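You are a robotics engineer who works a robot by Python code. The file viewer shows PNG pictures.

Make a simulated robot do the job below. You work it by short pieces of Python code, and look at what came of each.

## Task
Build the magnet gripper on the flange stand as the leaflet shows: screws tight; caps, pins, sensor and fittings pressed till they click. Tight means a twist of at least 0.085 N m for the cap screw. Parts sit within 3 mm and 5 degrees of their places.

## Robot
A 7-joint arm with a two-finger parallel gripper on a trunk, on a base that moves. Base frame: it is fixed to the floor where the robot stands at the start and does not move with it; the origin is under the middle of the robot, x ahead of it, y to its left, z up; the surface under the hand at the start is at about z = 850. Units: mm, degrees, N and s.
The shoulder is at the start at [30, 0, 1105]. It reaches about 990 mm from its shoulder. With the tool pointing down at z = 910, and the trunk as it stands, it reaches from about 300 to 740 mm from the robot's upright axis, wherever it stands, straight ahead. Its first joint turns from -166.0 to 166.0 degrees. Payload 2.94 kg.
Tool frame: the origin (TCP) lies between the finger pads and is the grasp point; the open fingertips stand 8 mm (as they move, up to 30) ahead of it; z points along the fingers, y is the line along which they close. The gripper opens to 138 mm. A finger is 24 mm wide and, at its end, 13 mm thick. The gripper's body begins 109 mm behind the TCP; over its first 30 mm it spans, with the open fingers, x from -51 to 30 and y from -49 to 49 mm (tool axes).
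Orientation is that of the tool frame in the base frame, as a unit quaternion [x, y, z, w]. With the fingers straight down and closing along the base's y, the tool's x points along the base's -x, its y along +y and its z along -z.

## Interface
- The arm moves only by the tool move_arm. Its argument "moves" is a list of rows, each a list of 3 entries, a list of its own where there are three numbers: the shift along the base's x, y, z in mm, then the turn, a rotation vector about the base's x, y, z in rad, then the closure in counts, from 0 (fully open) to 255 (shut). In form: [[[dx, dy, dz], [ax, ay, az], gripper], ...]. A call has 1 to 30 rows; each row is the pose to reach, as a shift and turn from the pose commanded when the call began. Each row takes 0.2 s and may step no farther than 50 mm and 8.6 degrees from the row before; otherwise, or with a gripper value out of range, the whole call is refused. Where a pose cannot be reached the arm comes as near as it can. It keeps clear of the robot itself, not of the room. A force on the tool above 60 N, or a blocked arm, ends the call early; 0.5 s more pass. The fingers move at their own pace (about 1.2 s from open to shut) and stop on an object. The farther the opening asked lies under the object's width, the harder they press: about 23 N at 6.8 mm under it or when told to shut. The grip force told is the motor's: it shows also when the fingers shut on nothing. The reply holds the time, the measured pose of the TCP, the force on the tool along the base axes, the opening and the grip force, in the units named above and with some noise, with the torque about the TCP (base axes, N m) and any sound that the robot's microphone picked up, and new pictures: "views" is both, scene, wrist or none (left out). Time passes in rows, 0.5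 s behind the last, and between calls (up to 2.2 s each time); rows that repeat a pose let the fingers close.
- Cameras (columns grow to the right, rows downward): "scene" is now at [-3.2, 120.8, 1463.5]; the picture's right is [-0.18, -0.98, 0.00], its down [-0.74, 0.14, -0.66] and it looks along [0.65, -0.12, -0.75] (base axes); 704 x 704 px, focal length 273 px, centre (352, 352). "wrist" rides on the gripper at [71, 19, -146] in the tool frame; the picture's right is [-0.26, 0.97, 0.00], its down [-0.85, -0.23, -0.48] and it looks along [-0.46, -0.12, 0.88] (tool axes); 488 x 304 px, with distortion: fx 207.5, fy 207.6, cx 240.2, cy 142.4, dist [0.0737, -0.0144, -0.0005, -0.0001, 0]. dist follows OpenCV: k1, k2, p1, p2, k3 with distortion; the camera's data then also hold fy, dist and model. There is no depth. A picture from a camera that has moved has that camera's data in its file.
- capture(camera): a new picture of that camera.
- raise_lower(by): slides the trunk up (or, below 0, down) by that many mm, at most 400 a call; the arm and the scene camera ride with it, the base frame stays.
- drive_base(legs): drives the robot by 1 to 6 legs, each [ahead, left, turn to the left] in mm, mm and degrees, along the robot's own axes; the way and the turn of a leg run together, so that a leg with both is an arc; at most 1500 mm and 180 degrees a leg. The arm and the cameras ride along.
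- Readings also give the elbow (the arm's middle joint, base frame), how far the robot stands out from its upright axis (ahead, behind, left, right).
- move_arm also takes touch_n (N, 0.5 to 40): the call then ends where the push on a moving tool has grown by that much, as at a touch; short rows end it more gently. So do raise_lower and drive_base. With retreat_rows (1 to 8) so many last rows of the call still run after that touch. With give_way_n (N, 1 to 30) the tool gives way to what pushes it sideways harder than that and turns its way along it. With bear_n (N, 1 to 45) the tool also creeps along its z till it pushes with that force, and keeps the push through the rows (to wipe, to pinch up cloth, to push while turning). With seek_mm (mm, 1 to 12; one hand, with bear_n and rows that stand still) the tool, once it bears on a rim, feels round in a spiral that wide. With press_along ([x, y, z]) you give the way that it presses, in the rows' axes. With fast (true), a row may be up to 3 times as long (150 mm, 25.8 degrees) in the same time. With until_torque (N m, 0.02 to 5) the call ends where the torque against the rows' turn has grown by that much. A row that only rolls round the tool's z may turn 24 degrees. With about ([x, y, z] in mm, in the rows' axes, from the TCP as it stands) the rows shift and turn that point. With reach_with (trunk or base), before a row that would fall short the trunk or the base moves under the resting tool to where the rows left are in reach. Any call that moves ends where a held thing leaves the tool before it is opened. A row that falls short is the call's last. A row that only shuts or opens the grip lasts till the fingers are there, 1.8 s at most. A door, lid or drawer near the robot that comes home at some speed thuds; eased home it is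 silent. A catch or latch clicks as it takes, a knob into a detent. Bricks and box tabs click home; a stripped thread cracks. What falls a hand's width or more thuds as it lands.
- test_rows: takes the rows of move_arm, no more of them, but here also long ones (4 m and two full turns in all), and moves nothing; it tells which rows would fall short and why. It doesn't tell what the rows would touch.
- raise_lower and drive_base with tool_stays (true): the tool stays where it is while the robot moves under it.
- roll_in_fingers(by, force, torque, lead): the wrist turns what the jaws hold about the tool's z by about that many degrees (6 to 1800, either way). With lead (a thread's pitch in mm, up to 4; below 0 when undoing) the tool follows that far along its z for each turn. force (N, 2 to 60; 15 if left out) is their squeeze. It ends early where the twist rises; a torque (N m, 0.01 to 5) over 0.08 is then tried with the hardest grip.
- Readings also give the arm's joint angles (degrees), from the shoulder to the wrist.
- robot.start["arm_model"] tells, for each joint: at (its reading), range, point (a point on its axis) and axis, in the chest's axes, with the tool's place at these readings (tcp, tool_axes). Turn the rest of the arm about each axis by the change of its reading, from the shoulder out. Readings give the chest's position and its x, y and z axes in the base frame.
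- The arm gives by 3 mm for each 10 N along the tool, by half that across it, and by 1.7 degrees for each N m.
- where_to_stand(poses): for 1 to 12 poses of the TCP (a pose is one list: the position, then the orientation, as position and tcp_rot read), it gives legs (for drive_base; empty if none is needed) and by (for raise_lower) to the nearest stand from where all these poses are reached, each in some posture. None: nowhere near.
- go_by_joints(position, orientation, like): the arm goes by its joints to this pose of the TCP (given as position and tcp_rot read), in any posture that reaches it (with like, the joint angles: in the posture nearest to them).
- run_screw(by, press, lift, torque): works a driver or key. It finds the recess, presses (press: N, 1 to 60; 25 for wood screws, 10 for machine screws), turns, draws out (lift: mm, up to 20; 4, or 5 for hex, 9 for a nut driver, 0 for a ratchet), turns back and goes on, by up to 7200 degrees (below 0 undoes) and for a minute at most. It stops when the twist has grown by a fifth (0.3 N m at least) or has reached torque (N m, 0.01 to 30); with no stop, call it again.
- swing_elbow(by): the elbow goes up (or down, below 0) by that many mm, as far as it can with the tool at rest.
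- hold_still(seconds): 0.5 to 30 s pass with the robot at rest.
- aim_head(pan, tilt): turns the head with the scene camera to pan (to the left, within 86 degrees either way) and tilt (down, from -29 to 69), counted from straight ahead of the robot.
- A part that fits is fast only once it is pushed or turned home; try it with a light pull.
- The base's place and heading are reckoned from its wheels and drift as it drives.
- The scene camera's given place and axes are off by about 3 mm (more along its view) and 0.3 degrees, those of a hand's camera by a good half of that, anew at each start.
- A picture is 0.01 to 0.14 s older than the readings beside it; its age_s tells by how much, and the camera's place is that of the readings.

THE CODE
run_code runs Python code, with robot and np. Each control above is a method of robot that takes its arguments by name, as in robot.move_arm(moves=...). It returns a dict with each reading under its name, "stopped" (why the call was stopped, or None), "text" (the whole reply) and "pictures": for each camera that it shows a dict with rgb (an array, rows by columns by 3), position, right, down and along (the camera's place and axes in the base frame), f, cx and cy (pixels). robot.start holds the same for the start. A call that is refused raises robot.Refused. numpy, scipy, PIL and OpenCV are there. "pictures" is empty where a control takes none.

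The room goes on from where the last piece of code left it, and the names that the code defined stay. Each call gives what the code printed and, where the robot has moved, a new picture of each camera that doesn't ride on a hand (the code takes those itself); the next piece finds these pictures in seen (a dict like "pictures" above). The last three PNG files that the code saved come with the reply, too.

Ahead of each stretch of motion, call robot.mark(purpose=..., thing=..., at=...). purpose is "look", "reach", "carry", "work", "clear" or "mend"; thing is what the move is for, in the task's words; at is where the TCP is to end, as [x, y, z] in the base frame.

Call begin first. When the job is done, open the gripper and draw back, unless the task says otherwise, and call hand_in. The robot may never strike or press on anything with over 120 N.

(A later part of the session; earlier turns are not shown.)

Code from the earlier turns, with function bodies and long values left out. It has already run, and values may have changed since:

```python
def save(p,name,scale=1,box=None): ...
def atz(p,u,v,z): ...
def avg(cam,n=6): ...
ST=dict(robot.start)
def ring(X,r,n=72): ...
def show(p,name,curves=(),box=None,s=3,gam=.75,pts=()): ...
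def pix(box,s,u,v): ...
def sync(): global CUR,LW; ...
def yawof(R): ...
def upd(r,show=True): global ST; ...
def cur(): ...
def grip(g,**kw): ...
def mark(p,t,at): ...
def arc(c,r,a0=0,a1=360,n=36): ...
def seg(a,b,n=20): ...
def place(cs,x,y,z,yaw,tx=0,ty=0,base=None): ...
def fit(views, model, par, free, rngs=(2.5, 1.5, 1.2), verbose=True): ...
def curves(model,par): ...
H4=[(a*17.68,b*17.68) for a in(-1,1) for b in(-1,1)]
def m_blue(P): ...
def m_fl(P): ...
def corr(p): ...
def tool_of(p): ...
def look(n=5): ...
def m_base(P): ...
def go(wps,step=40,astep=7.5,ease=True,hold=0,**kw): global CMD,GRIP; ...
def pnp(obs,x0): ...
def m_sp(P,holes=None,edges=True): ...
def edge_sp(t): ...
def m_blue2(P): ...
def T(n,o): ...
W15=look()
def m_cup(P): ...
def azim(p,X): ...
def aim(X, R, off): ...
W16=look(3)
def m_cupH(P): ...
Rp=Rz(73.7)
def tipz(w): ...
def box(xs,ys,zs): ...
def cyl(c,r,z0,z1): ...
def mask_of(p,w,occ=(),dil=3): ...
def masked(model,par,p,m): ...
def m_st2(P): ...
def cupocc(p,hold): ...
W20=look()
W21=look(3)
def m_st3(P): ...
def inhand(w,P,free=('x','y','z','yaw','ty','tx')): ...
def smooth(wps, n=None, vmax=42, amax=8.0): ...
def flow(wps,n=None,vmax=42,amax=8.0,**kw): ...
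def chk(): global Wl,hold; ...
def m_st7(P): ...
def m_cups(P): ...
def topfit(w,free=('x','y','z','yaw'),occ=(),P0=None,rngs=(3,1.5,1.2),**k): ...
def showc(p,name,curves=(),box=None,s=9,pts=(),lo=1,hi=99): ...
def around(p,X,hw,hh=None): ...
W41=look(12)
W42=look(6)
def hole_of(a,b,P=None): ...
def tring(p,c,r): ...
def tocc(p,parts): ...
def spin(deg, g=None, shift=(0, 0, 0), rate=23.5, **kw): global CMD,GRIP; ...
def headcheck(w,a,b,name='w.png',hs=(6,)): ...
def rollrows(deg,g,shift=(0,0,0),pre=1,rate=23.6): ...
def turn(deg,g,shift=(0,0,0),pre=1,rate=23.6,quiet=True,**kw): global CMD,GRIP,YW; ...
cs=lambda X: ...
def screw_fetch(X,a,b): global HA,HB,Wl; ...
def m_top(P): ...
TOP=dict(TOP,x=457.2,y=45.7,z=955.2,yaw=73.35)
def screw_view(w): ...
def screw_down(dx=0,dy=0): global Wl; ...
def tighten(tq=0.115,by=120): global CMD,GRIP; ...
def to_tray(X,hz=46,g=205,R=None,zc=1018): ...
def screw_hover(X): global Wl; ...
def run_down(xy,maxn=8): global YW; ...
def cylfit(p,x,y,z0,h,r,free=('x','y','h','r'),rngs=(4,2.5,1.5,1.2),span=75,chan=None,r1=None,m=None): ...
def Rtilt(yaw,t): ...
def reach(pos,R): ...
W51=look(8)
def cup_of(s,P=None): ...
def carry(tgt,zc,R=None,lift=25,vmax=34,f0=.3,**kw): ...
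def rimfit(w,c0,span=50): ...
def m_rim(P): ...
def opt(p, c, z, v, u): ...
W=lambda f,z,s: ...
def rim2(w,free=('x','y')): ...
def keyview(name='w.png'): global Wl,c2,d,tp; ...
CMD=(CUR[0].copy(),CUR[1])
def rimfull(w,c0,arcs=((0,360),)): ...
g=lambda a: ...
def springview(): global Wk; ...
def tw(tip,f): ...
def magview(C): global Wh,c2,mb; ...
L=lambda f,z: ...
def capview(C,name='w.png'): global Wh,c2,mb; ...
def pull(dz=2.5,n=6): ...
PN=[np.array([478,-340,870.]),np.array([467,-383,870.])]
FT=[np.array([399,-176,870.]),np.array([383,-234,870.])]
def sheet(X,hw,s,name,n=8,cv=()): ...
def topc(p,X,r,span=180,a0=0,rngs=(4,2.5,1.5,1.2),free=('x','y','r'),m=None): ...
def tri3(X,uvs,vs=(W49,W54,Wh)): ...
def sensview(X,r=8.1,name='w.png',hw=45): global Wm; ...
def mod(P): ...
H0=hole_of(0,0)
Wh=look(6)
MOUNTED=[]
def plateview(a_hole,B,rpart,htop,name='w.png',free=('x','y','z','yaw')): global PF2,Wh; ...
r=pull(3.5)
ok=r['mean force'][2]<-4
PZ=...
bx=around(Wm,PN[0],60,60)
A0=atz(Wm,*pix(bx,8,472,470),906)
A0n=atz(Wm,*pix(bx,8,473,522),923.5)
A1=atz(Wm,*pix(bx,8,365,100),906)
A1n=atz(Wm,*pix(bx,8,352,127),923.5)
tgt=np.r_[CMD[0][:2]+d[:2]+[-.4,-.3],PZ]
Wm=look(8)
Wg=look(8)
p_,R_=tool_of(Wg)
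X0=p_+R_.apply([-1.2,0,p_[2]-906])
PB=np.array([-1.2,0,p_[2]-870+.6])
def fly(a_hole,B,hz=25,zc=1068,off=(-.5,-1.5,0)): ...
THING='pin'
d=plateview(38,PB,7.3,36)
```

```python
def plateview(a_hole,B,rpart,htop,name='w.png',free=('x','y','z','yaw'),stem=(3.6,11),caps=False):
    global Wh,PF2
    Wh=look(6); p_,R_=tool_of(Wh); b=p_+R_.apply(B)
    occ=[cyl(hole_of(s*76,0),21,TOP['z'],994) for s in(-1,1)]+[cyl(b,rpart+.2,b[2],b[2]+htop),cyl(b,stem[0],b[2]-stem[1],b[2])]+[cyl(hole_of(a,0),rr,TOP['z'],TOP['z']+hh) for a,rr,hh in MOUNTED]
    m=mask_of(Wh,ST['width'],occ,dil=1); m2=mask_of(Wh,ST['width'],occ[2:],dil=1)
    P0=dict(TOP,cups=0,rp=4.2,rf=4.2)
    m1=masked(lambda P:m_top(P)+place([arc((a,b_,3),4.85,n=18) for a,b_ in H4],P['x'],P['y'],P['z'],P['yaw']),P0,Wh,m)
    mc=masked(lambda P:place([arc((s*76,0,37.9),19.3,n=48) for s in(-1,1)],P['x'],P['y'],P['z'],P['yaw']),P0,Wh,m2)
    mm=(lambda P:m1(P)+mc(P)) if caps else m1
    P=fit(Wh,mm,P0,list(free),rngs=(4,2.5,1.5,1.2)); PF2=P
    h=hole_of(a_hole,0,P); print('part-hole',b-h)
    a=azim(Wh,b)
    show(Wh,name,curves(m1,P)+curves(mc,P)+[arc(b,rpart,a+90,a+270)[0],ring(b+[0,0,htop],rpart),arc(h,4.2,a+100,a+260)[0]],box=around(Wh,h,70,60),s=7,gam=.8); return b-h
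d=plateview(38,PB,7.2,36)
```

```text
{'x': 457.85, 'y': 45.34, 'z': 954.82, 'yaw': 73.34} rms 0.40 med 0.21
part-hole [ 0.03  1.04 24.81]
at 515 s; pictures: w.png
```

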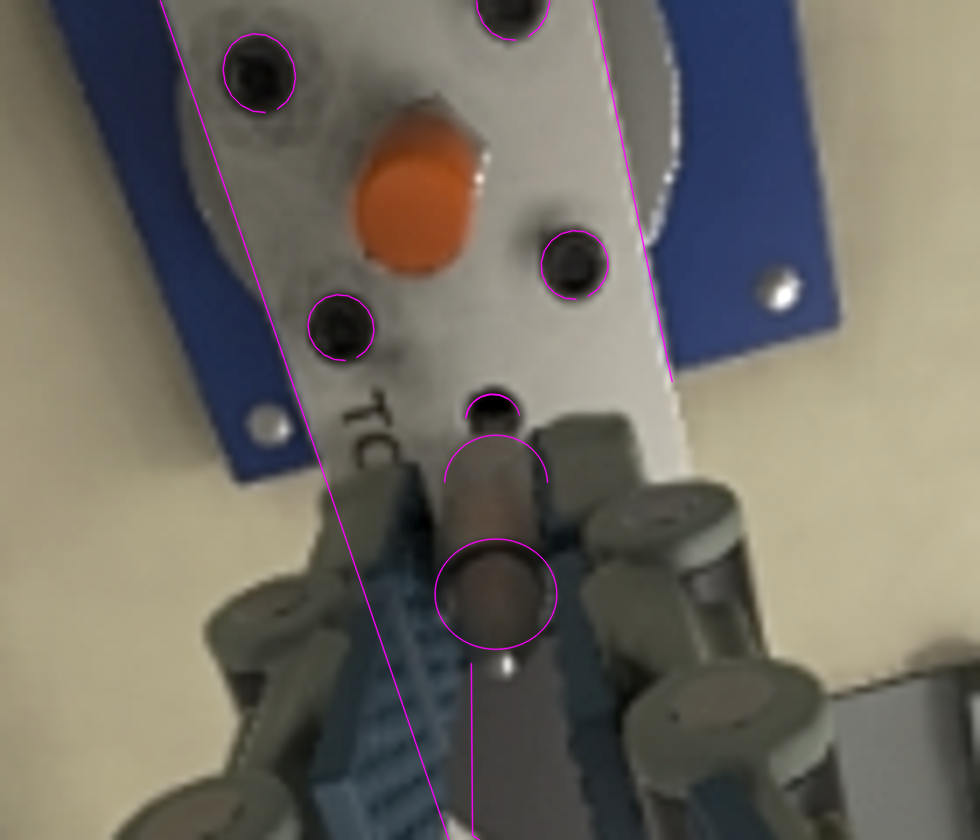

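```python
c=CMD[0].copy(); mark('work','pin',c-[0,0,25])
r=go([(c+[-d[0]*f,-(d[1]+.2)*f,-z],) for f,z in ((.6,3.5),(1,7),(1,9.5))],ease=False,touch_n=4)
d=plateview(38,PB,7.2,36)
```

```text
t 515.7 P [ 467.96   78.66 1015.61] yaw 73.73 zaxis [-0.14 -0.09] (read [468.1, 79.3, 1015.9] ) F [0.1, -0.4, -1.0] T [-0.03, 0.01, 0.02] w 15.5 22.8 J [-131.9, -46.8, -94.1, 106.1, -48.4, 76.2, -22.7] stopped: None
   stops so far 2
   err [ 0.73  0.45 -0.98] [-0.09  0.14  0.03]
{'x': 457.62, 'y': 45.52, 'z': 954.27, 'yaw': 73.24} rms 0.45 med 0.27
part-hole [-0.4  -2.17 15.45]
at 516 s; pictures: scene, w.png
```

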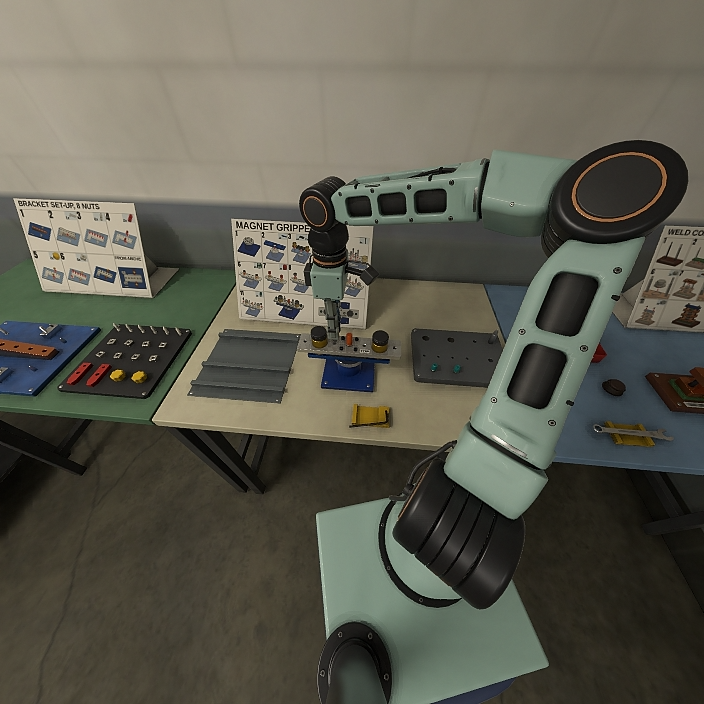

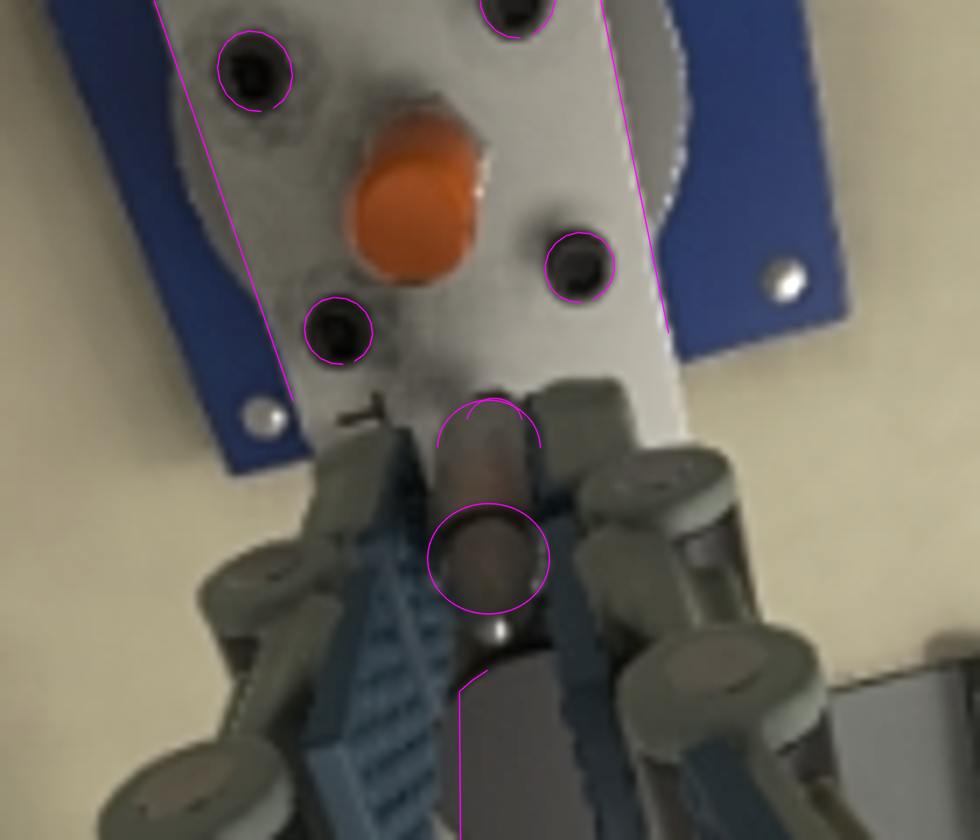

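```python
c=CMD[0].copy()
r=go([(c+[.3*f,1.3*f,-z],) for f,z in ((.9,1.5),(1,3),(1,5),(1,7.5),(1,10),(1,13),(1,16),(1,18.5),(1,21))],ease=False,touch_n=6)
d=plateview(38,PB,7.2,36)
```

```text
t 517.7 P [ 468.3    81.33 1004.7 ] yaw 73.68 zaxis [-0.19  0.11] (read [468.2, 79.6, 1004.5] ) F [0.1, 0.8, -3.8] T [-0.03, -0.03, 0.0] w 15.5 22.8 J [-132.5, -47.3, -95.2, 106.9, -49.2, 74.9, -22.0] stopped: stopped in row 8: the force on the tool changed by as much as was asked; the commanded pose now lies on the row's line, as far along as the tool got
   stops so far 2
   stopped in row 8 the force on the tool changed by as much as was asked; the commanded pose now lies on the row's line, as far along as the tool got
   err [0.78 1.82 0.  ] [ 0.11  0.19 -0.02]
{'x': 457.61, 'y': 46.55, 'z': 954.7, 'yaw': 73.22} rms 0.43 med 0.21
part-hole [-0.09 -0.36  4.11]
at 518 s; pictures: scene, w.png
```

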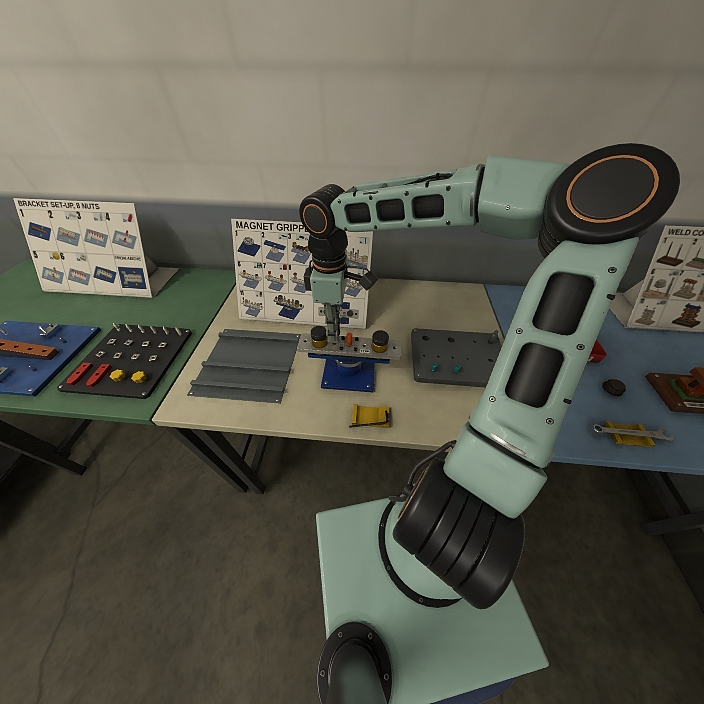

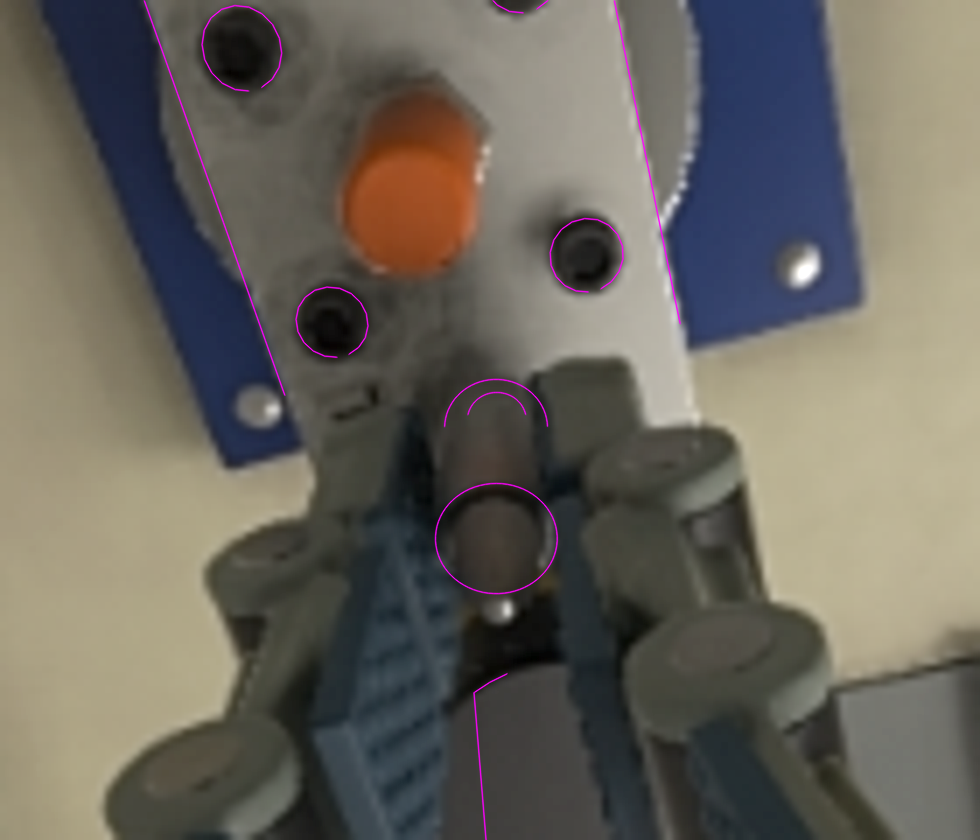

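```python
c=CMD[0].copy()
r=go([(c+[0,0,-z],) for z in (2,4,6,8,10,12,14)],ease=False,touch_n=20)
d=plateview(38,PB,7.2,36)
```

```text
t 519.5 P [468.82  83.01 997.77] yaw 73.67 zaxis [0.29 0.07] (read [467.1, 81.6, 996.9] ) F [-0.6, -0.6, 11.7] T [0.0, -0.02, 0.01] w 15.5 22.6 J [-132.8, -47.7, -96.0, 107.6, -50.1, 73.8, -21.4] stopped: None
   heard snap
   stops so far 2
   err [1.29 3.5  7.07] [ 0.07 -0.29 -0.03]
{'x': 458.37, 'y': 47.85, 'z': 955.37, 'yaw': 73.21} rms 0.44 med 0.24
part-hole [ 0.04 -0.01 -3.49]
at 520 s; pictures: scene, w.png
```

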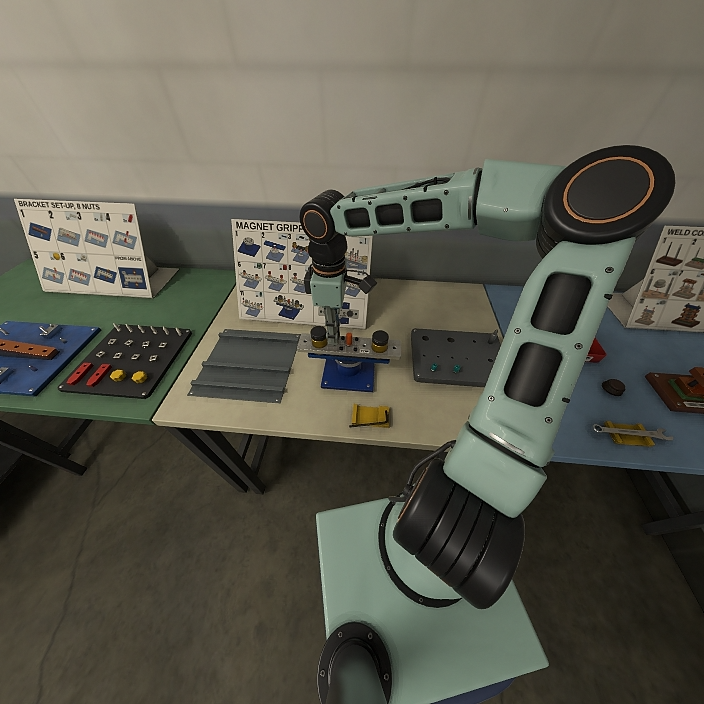

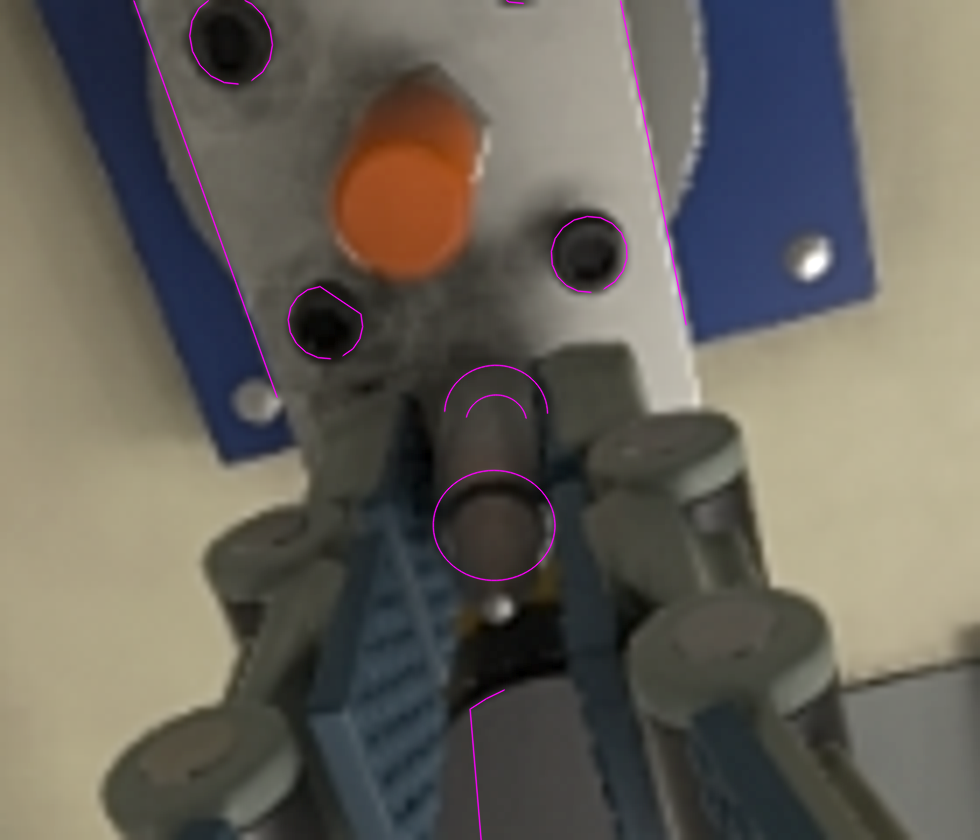

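```python
r=pull(9.5)
ok=r['mean force'][2]<-3.5; print(ok)
if ok:
    mark('clear','pin',CMD[0]+[0,0,30]); go([(CMD[0]+[0,0,-2.5],Rp,204)])
    MOUNTED.append((38,8,54))
    hov=np.r_[PN[1][:2]+[0,-1.5],PZ+44]
    c=CMD[0].copy()
    wps=[(c+[0,0,30],Rp,204),(c+[-1,-12,54],Rp,196),([465,-130,1044],Rp,192),(hov+[0,22,26],Rp,192),(hov,Rp,192)]
    mark('reach','pin',np.r_[PN[1][:2],PZ]); flow(wps)
    Wm=look(8); W73=Wm; bx=around(Wm,PN[1],30,30)
    show(Wm,'w.png',[ring(PN[1],7),ring(PN[1]+[0,0,17.5],.7),ring(np.r_[PN[1][:2],870],7)],box=bx,s=14,gam=.7)
    S=avg('scene',8); show(S,'s.png',box=around(S,H0+[0,0,20],60,40),s=8)
```

```text
t 520.4 P [468.38  82.06 998.56] yaw 73.68 zaxis [0.12 0.17] (read [467.8, 81.3, 998.7] ) F [1.3, 1.0, -9.6] T [0.08, -0.05, -0.03] w 15.5 23.1 J [-132.4, -47.5, -95.6, 107.8, -49.8, 73.8, -21.6] stopped: None
   mean force [1.58, 0.89, -9.6]
   stops so far 2
   err [ 0.85  2.55 -1.64] [ 0.17 -0.12 -0.02]
True
t 521.1 P [ 468.16   80.88 1000.63] yaw 73.74 zaxis [0.14 0.04] (read [467.8, 80.6, 1000.2] ) F [0.8, 0.3, -1.0] T [-0.02, 0.0, 0.0] w 27.9 0.1 J [-132.5, -47.5, -95.7, 107.6, -49.7, 74.0, -21.7] stopped: None
   stops so far 2
   err [0.63 1.37 2.94] [ 0.04 -0.14  0.04]
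t 524.8 P [ 465.02 -383.2   963.55] yaw 73.72 zaxis [0.07 0.09] (read [464.4, -382.5, 962.8] ) F [-0.1, 0.6, -0.4] T [0.0, 0.03, 0.02] w 33.9 0.0 J [-99.8, -65.9, -100.4, 78.1, -64.1, 85.5, -79.1] stopped: None
   stops so far 2
   err [-0.37  1.07  2.75] [ 0.09 -0.07  0.02]
at 525 s; pictures: scene, w.png, s.png
```

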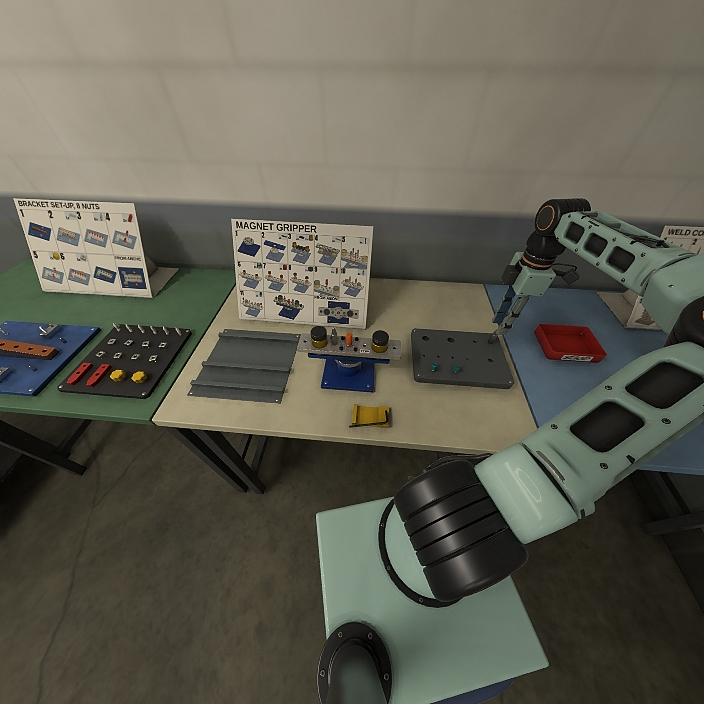

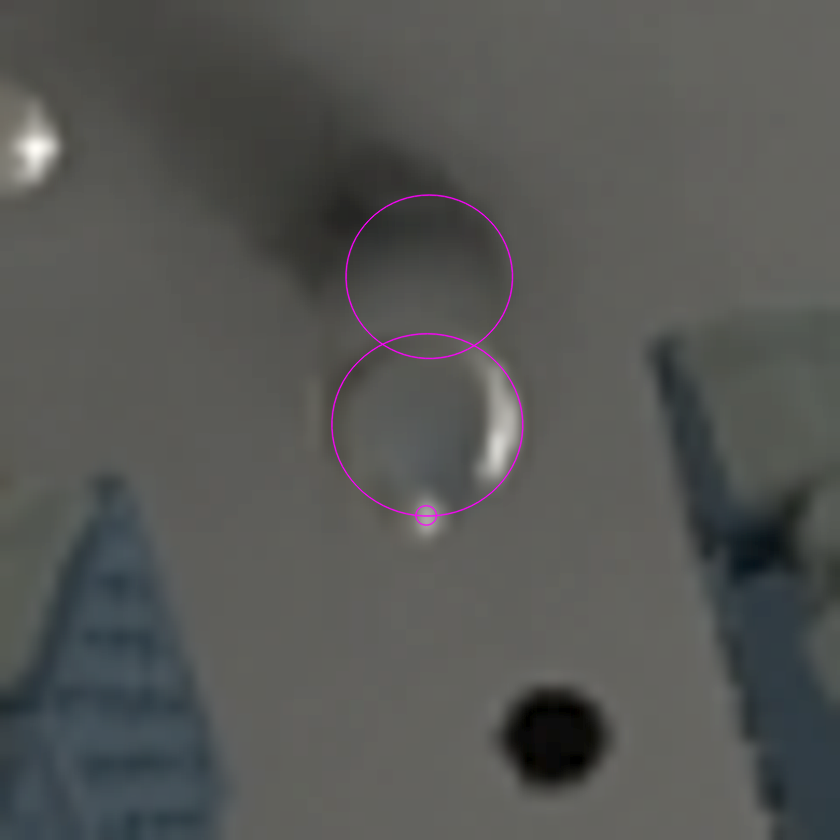

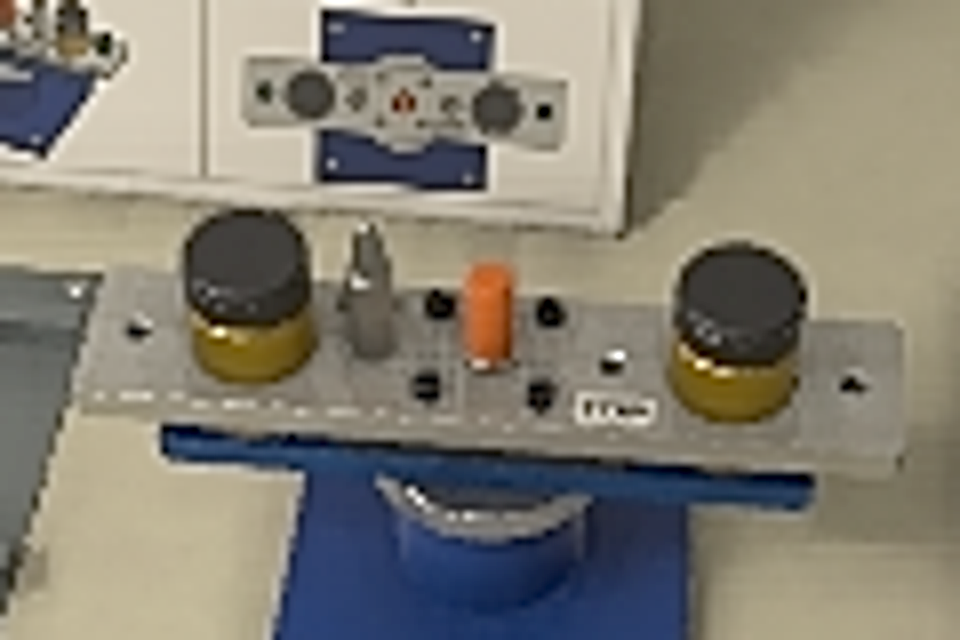

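```python
A0=atz(Wm,*pix(bx,14,420,428),906); A0n=atz(Wm,*pix(bx,14,423,520),923.5); p_,R_=tool_of(Wm); d=(A0+A0n)/2-p_; print(A0,A0n,d)
tgt=np.r_[CMD[0][:2]+d[:2]*.6,PZ-.5]
go([(tgt+[0,0,24],Rp,198),(tgt+[0,0,6],Rp,204),(tgt,Rp,206)],step=24,ease=False)
Wm=look(8); p_,R_=tool_of(Wm); X0=p_+R_.apply([0,0,p_[2]-906])
show(Wm,'w.png',[ring(X0,7),ring(X0+[0,0,17.5],.7),ring(np.r_[X0[:2],870],7)],box=around(Wm,X0,30,30),s=14,gam=.7)
```

```text
[ 465.91 -382.88  906.  ] [ 465.75 -382.54  923.5 ] [  0.8    0.49 -48.8 ]
t 526.2 P [ 466.33 -382.19  918.48] yaw 73.83 zaxis [0.   0.07] (read [466.4, -383.6, 918.8] ) F [-0.4, 0.3, 0.5] T [-0.04, -0.02, -0.01] w 30.9 0.2 J [-99.9, -68.9, -103.1, 80.4, -66.7, 81.5, -77.7] stopped: None
   stops so far 2
   err [0.45 1.79 2.18] [ 0.07 -0.    0.13]
at 526 s; pictures: scene, w.png
```

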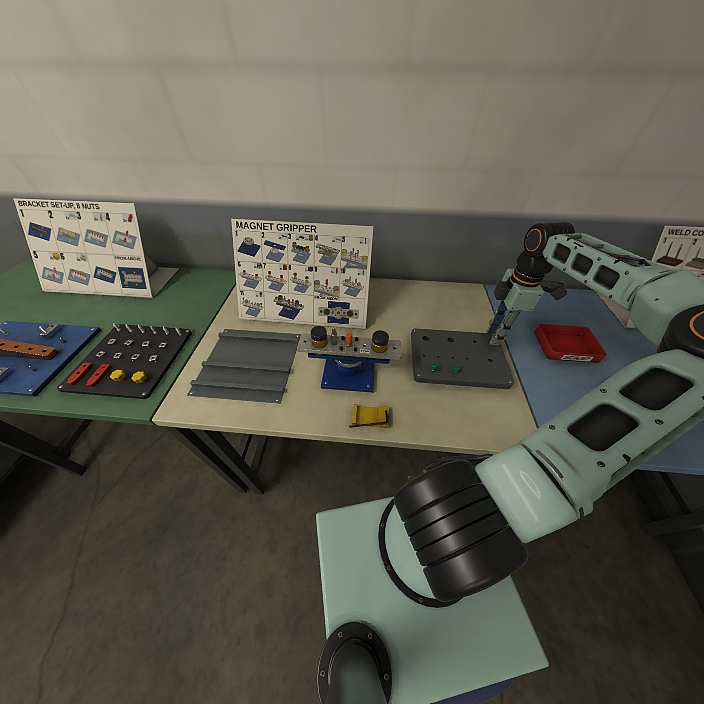

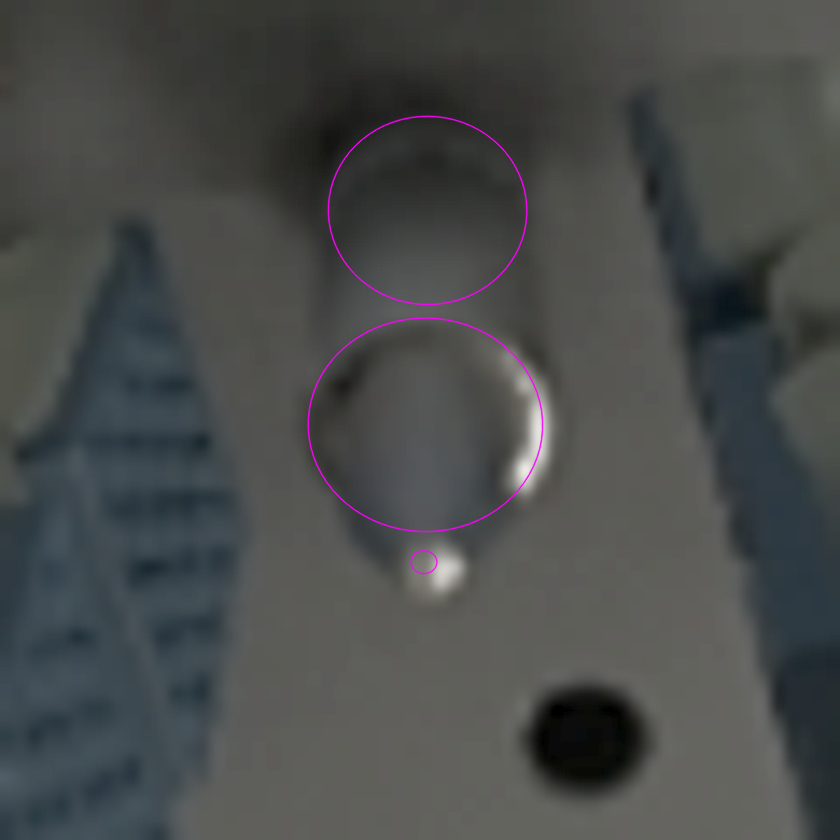

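```python
grip(255)
Wg=look(8); p_,R_=tool_of(Wg); X0=p_+R_.apply([-.3,0,p_[2]-906])
show(Wg,'w2.png',[ring(X0,7.3),ring(X0+[0,0,17.5],.7),ring(np.r_[X0[:2],870],7.3)],box=around(Wg,X0,30,30),s=14,gam=.7)
PB=np.array([-.3,0,p_[2]-870]); print(PB)
assert 12<ST['width']<19
THING='pin'; fly(-38,PB,hz=22,zc=1070,off=(-.7,-1.6,0)); d=plateview(-38,PB,7.2,36,caps=True)
```

```text
t 526.8 P [ 466.41 -382.2   918.27] yaw 73.84 zaxis [0.   0.06] (read [466.4, -383.6, 918.7] ) F [-0.6, -0.2, -0.1] T [-0.02, 0.01, 0.04] w 15.3 22.7 J [-99.9, -68.9, -103.1, 80.4, -66.7, 81.5, -77.7] stopped: None
   mean force [-0.26, 0.17, -0.21]
   stops so far 2
   err [0.54 1.78 1.97] [ 0.06 -0.    0.14]
[-0.3   0.   48.27]
t 530.7 P [ 445.49    7.48 1025.67] yaw 73.67 zaxis [0.08 0.02] (read [445.4, 6.5, 1027.1] ) F [-0.3, -0.1, -0.2] T [0.01, 0.0, -0.02] w 15.3 22.7 J [-117.1, -44.6, -89.2, 111.2, -46.3, 75.5, -31.0] stopped: None
   stops so far 2
   err [-0.04  0.07  0.2 ] [ 0.02 -0.08 -0.03]
{'x': 457.53, 'y': 44.75, 'z': 955.73, 'yaw': 73.24} rms 0.28 med 0.14
part-hole [-0.94 -0.58 21.67]
at 531 s; pictures: scene, w2.png, w.png
```

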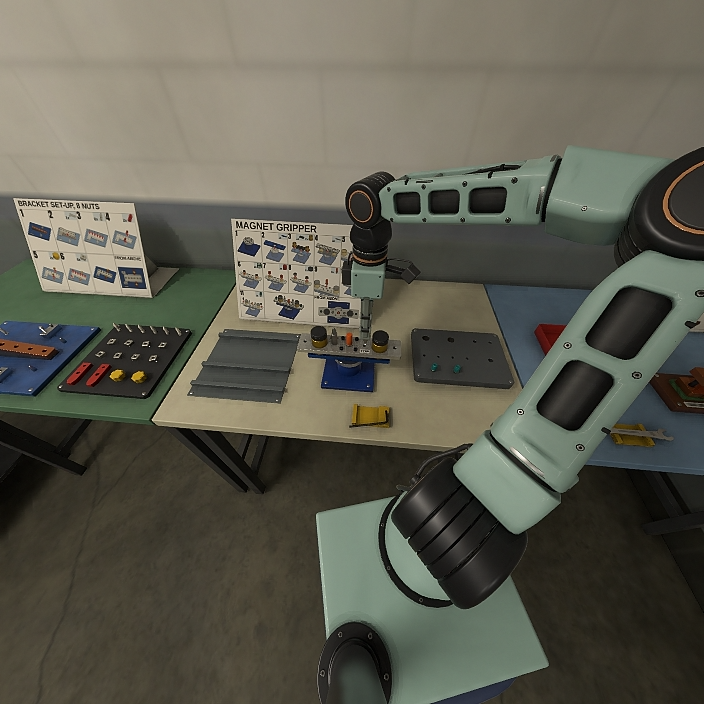

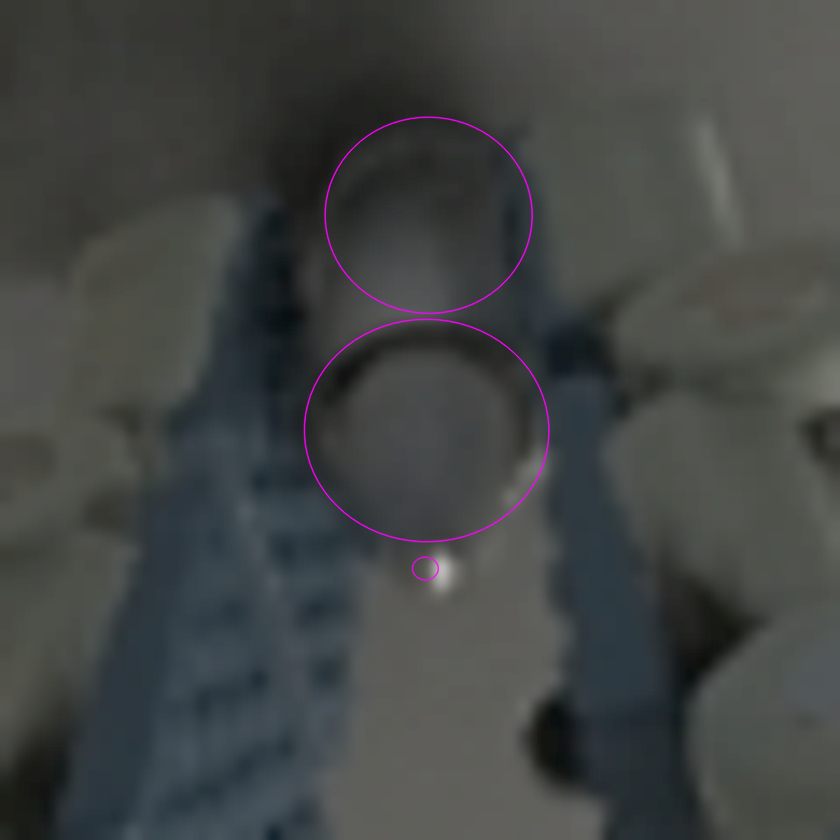

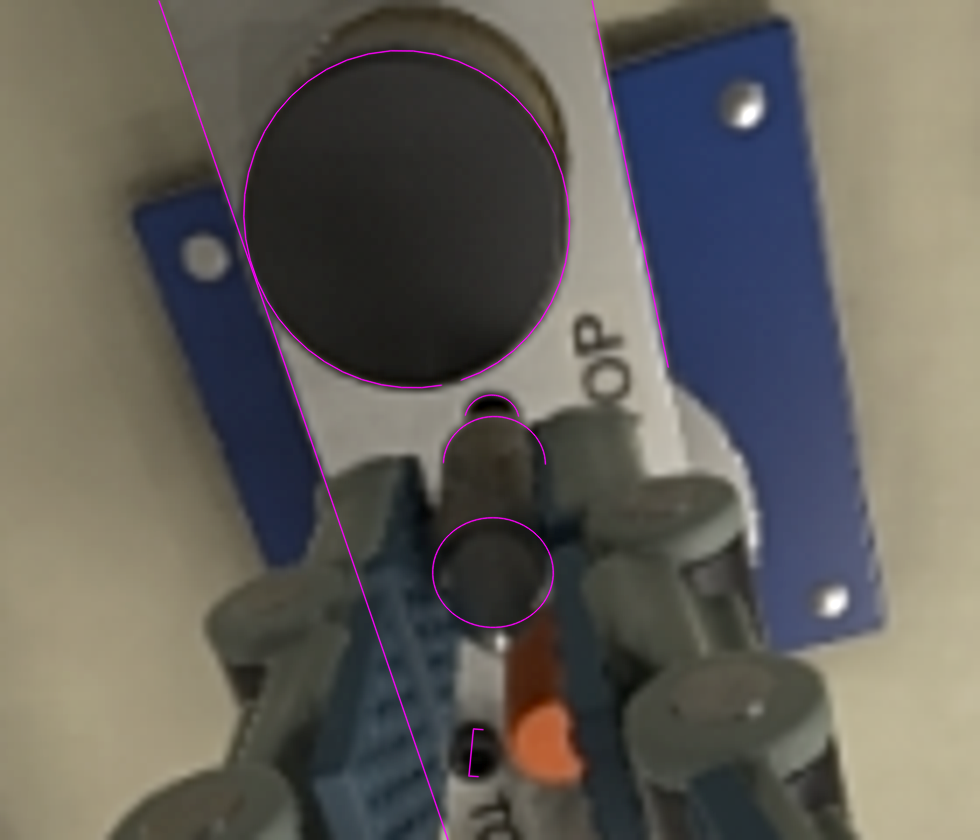

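```python
c=CMD[0].copy(); mark('work','pin',c-[0,0,22])
r=go([(c+[-d[0]*.6*f,-d[1]*.6*f,-z],) for f,z in ((.7,3.5),(1,7))],ease=False,touch_n=4)
d=plateview(-38,PB,7.2,36,caps=True)
if np.linalg.norm(d[:2])<1.1:
    c=CMD[0].copy()
    r=go([(c+[-d[0]*.5,-d[1]*.5,-z],) for z in (1.5,3,5,7.5,10,12.5)],ease=False,touch_n=5)
    d=plateview(-38,PB,7.2,36,caps=True)
```

```text
t 531.6 P [ 447.45    9.39 1018.99] yaw 73.78 zaxis [-0.01 -0.01] (read [446.5, 8.4, 1019.2] ) F [0.0, 0.4, -0.5] T [-0.02, 0.0, 0.02] w 15.3 23.3 J [-117.7, -44.9, -90.1, 111.6, -46.9, 74.8, -30.6] stopped: None
   stops so far 2
   err [1.36 1.64 0.52] [-0.01  0.01  0.08]
{'x': 458.92, 'y': 46.33, 'z': 955.36, 'yaw': 73.3} rms 0.32 med 0.17
part-hole [-0.47 -0.26 15.36]
t 533.3 P [ 445.84    8.55 1008.61] yaw 73.72 zaxis [-0.04  0.03] (read [447.2, 8.2, 1009.2] ) F [0.7, -1.0, 3.0] T [-0.02, -0.01, -0.01] w 15.3 22.5 J [-118.2, -45.4, -91.4, 112.4, -47.9, 73.4, -30.1] stopped: None
   stops so far 2
   err [-0.49  0.67  2.64] [0.03 0.04 0.02]
{'x': 456.63, 'y': 45.15, 'z': 956.49, 'yaw': 73.31} rms 0.29 med 0.16
part-hole [0.18 0.11 3.85]
at 533 s; pictures: scene, w.png
```

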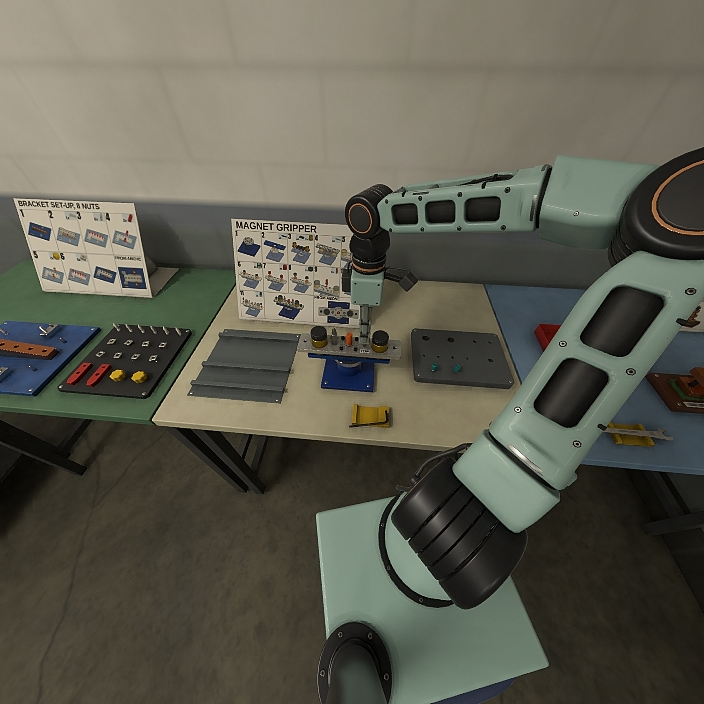

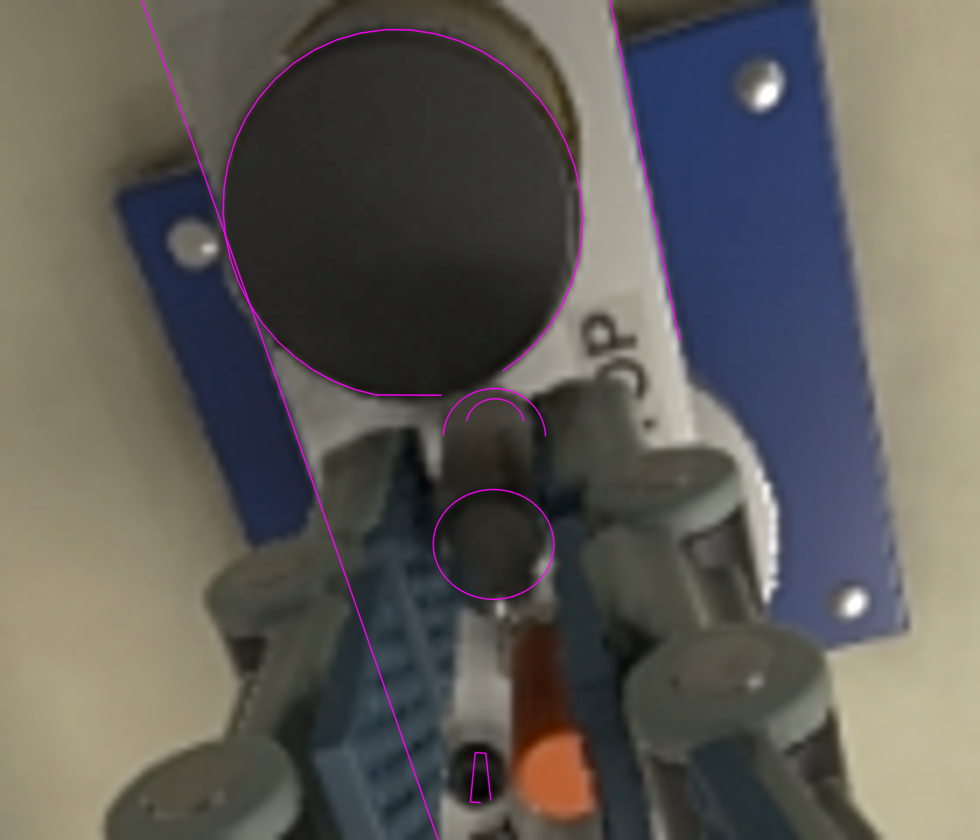

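```python
c=CMD[0].copy()
r=go([(c+[0,0,-z],) for z in (2,4,6,8,10)],ease=False,touch_n=18)
d=plateview(-38,PB,7.2,36,caps=True)
if 'snap' in r['text']:
    r=pull(CUR[0][2]-CMD[0][2]+2.5)
```

```text
t 534.5 P [ 446.59    9.3  1003.43] yaw 73.75 zaxis [0.27 0.04] (read [447.9, 8.5, 1002.0] ) F [1.3, -1.2, 12.9] T [-0.01, -0.02, 0.04] w 15.3 23.4 J [-118.7, -46.4, -91.8, 112.9, -49.1, 73.1, -29.2] stopped: None
   heard snap
   stops so far 2
   err [0.26 1.42 7.46] [ 0.04 -0.27  0.05]
{'x': 457.16, 'y': 44.8, 'z': 957.82, 'yaw': 73.25} rms 0.34 med 0.16
part-hole [ 0.69  1.22 -2.65]
t 535.4 P [ 446.96    8.78 1005.78] yaw 73.90 zaxis [-0.07  0.11] (read [447.2, 8.7, 1004.6] ) F [0.5, 0.5, -9.3] T [0.02, 0.03, 0.0] w 15.3 22.7 J [-118.3, -46.2, -91.3, 112.6, -48.6, 73.6, -29.6] stopped: None
   mean force [-0.01, 0.95, -9.93]
   stops so far 2
   err [ 0.63  0.89 -0.15] [0.11 0.07 0.2 ]
at 535 s; pictures: scene, w.png
```

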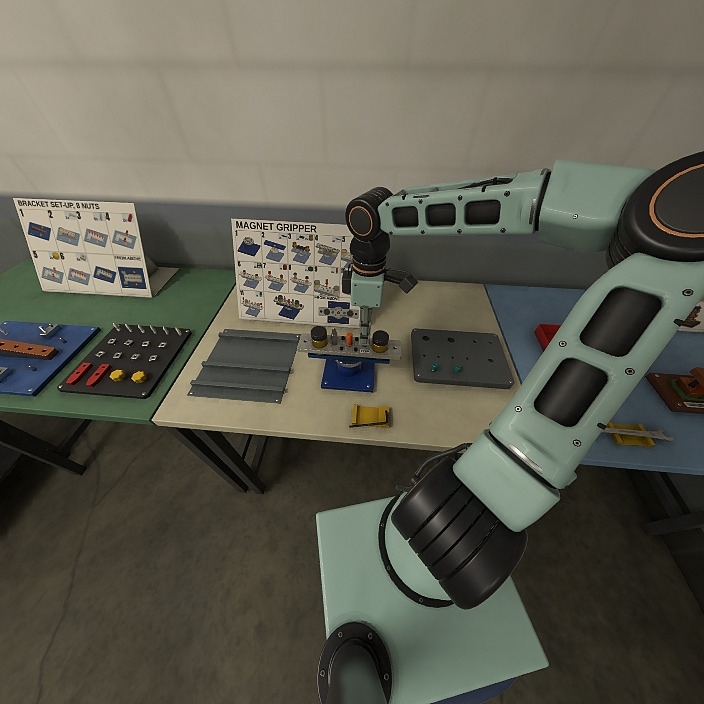

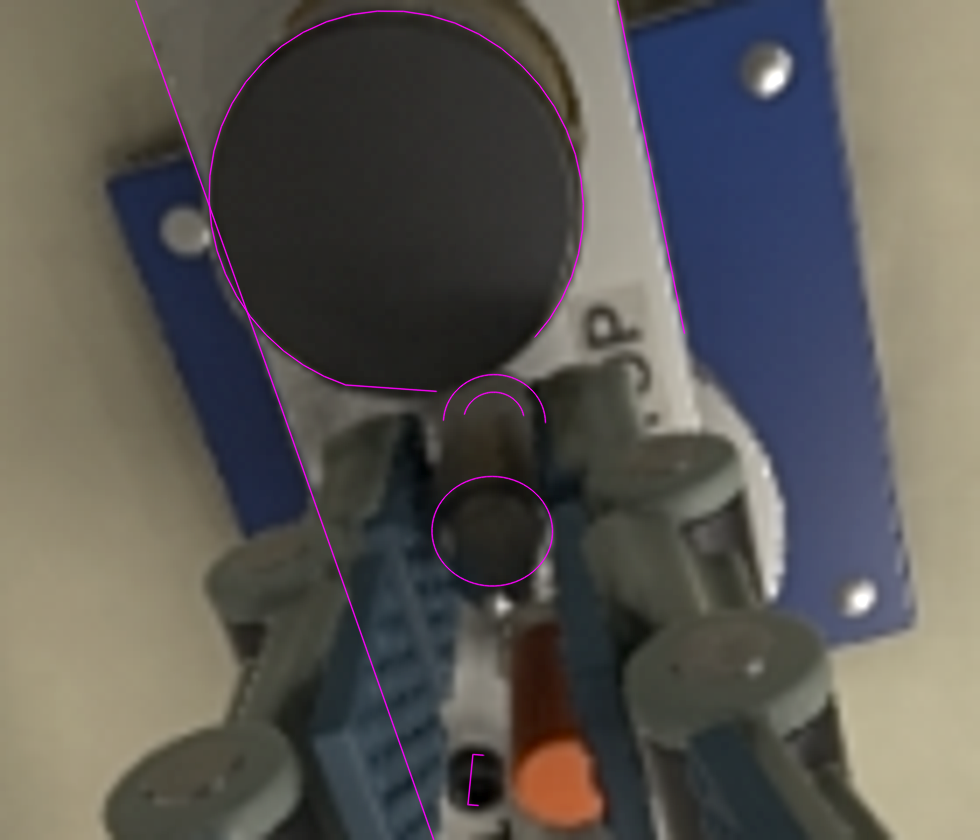

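```python
def fitfit(views,X,free=('x','y','z','r','ri')):
    def mod(P): return place([arc((0,0,0),P['r'],n=36),arc((0,0,0),P['ri'],n=24)],P['x'],P['y'],P['z'],0)
    P=fit(views,mod,dict(x=X[0],y=X[1],z=X[2],r=6.3,ri=3.0),list(free),rngs=(3,2,1.5,1.2)); return P,curves(mod,P)
Pf,cv=fitfit([W41,W42,W16,W21,W20,W15,W51],[399,-176,892])
FT[0]=np.array([Pf['x'],Pf['y'],Pf['z']])
save(np.hstack([show(v,None,cv,box=around(v,FT[0],16,16),s=10) for v in (W42,W16,W21,W51)]),'w2.png')
assert abs(Pf['z']-892)<3
mark('clear','pin',CMD[0]+[0,0,30]); go([(CMD[0]+[0,0,-2.5],Rp,204)])
MOUNTED.append((-38,8,54))
FZ=878+30.8; hov=np.r_[FT[0][:2]+[0,-1.8],FZ+26]; c=CMD[0].copy()
wps=[(c+[0,0,30],Rp,204),(c+[-3,-12,50],Rp,196),([418,-105,1030],Rp,192),(hov+[2,6,34],Rp,192),(hov,Rp,192)]
THING='fitting'; mark('reach','fitting',np.r_[FT[0][:2],FZ]); flow(wps)
def fitview(X,name='w.png'):
    global Wm
    Wm=look(6); p_,R_=tool_of(Wm); m=mask_of(Wm,ST['width'],[],dil=0)
    def mod(P): return place([arc((0,0,0),Pf['ri'],n=24)]+([arc((0,0,0),Pf['r'],n=36)] if ST['width']>22 else []),P['x'],P['y'],P['z'],0)
    P=fit(Wm,mod,dict(x=X[0],y=X[1],z=X[2]),['x','y'],rngs=(3,2,1.5,1.2)); Y=np.array([P['x'],P['y'],P['z']])
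    show(Wm,name,curves(mod,P),box=around(Wm,X,35,35),s=12,gam=.7); print('rel. tool (world)',Y-p_,'in tool',R_.inv().apply(Y-p_)); return Y,Y-p_,R_.inv().apply(Y-p_)
Y,d,T_=fitview(FT[0])
```

```text
{'x': 399.58, 'y': -176.09, 'z': 891.61, 'r': 3.22, 'ri': 2.85} rms 0.56 med 0.44
t 536.2 P [ 446.06    7.45 1005.95] yaw 73.71 zaxis [-0.03  0.15] (read [446.7, 9.2, 1005.8] ) F [0.1, -0.1, 0.0] T [0.01, -0.01, 0.01] w 28.1 0.0 J [-118.4, -46.2, -91.3, 112.4, -48.5, 73.7, -29.7] stopped: None
   stops so far 2
   err [-0.27 -0.43  2.52] [0.15 0.03 0.01]
t 538.7 P [ 399.16 -176.86  936.7 ] yaw 73.77 zaxis [-0.01  0.09] (read [397.8, -178.1, 936.3] ) F [0.2, -0.3, -0.1] T [0.02, -0.02, 0.0] w 33.9 0.0 J [-93.6, -55.8, -94.5, 118.4, -60.6, 71.1, -48.2] stopped: None
   stops so far 2
   err [-0.42  1.04  1.9 ] [0.09 0.01 0.07]
{'x': 400.05, 'y': -175.68} rms 0.23 med 0.18
rel. tool (world) [  0.89   1.18 -45.09] in tool [-1.31 -0.55 45.09]
at 539 s; pictures: scene, w2.png, w.png
```

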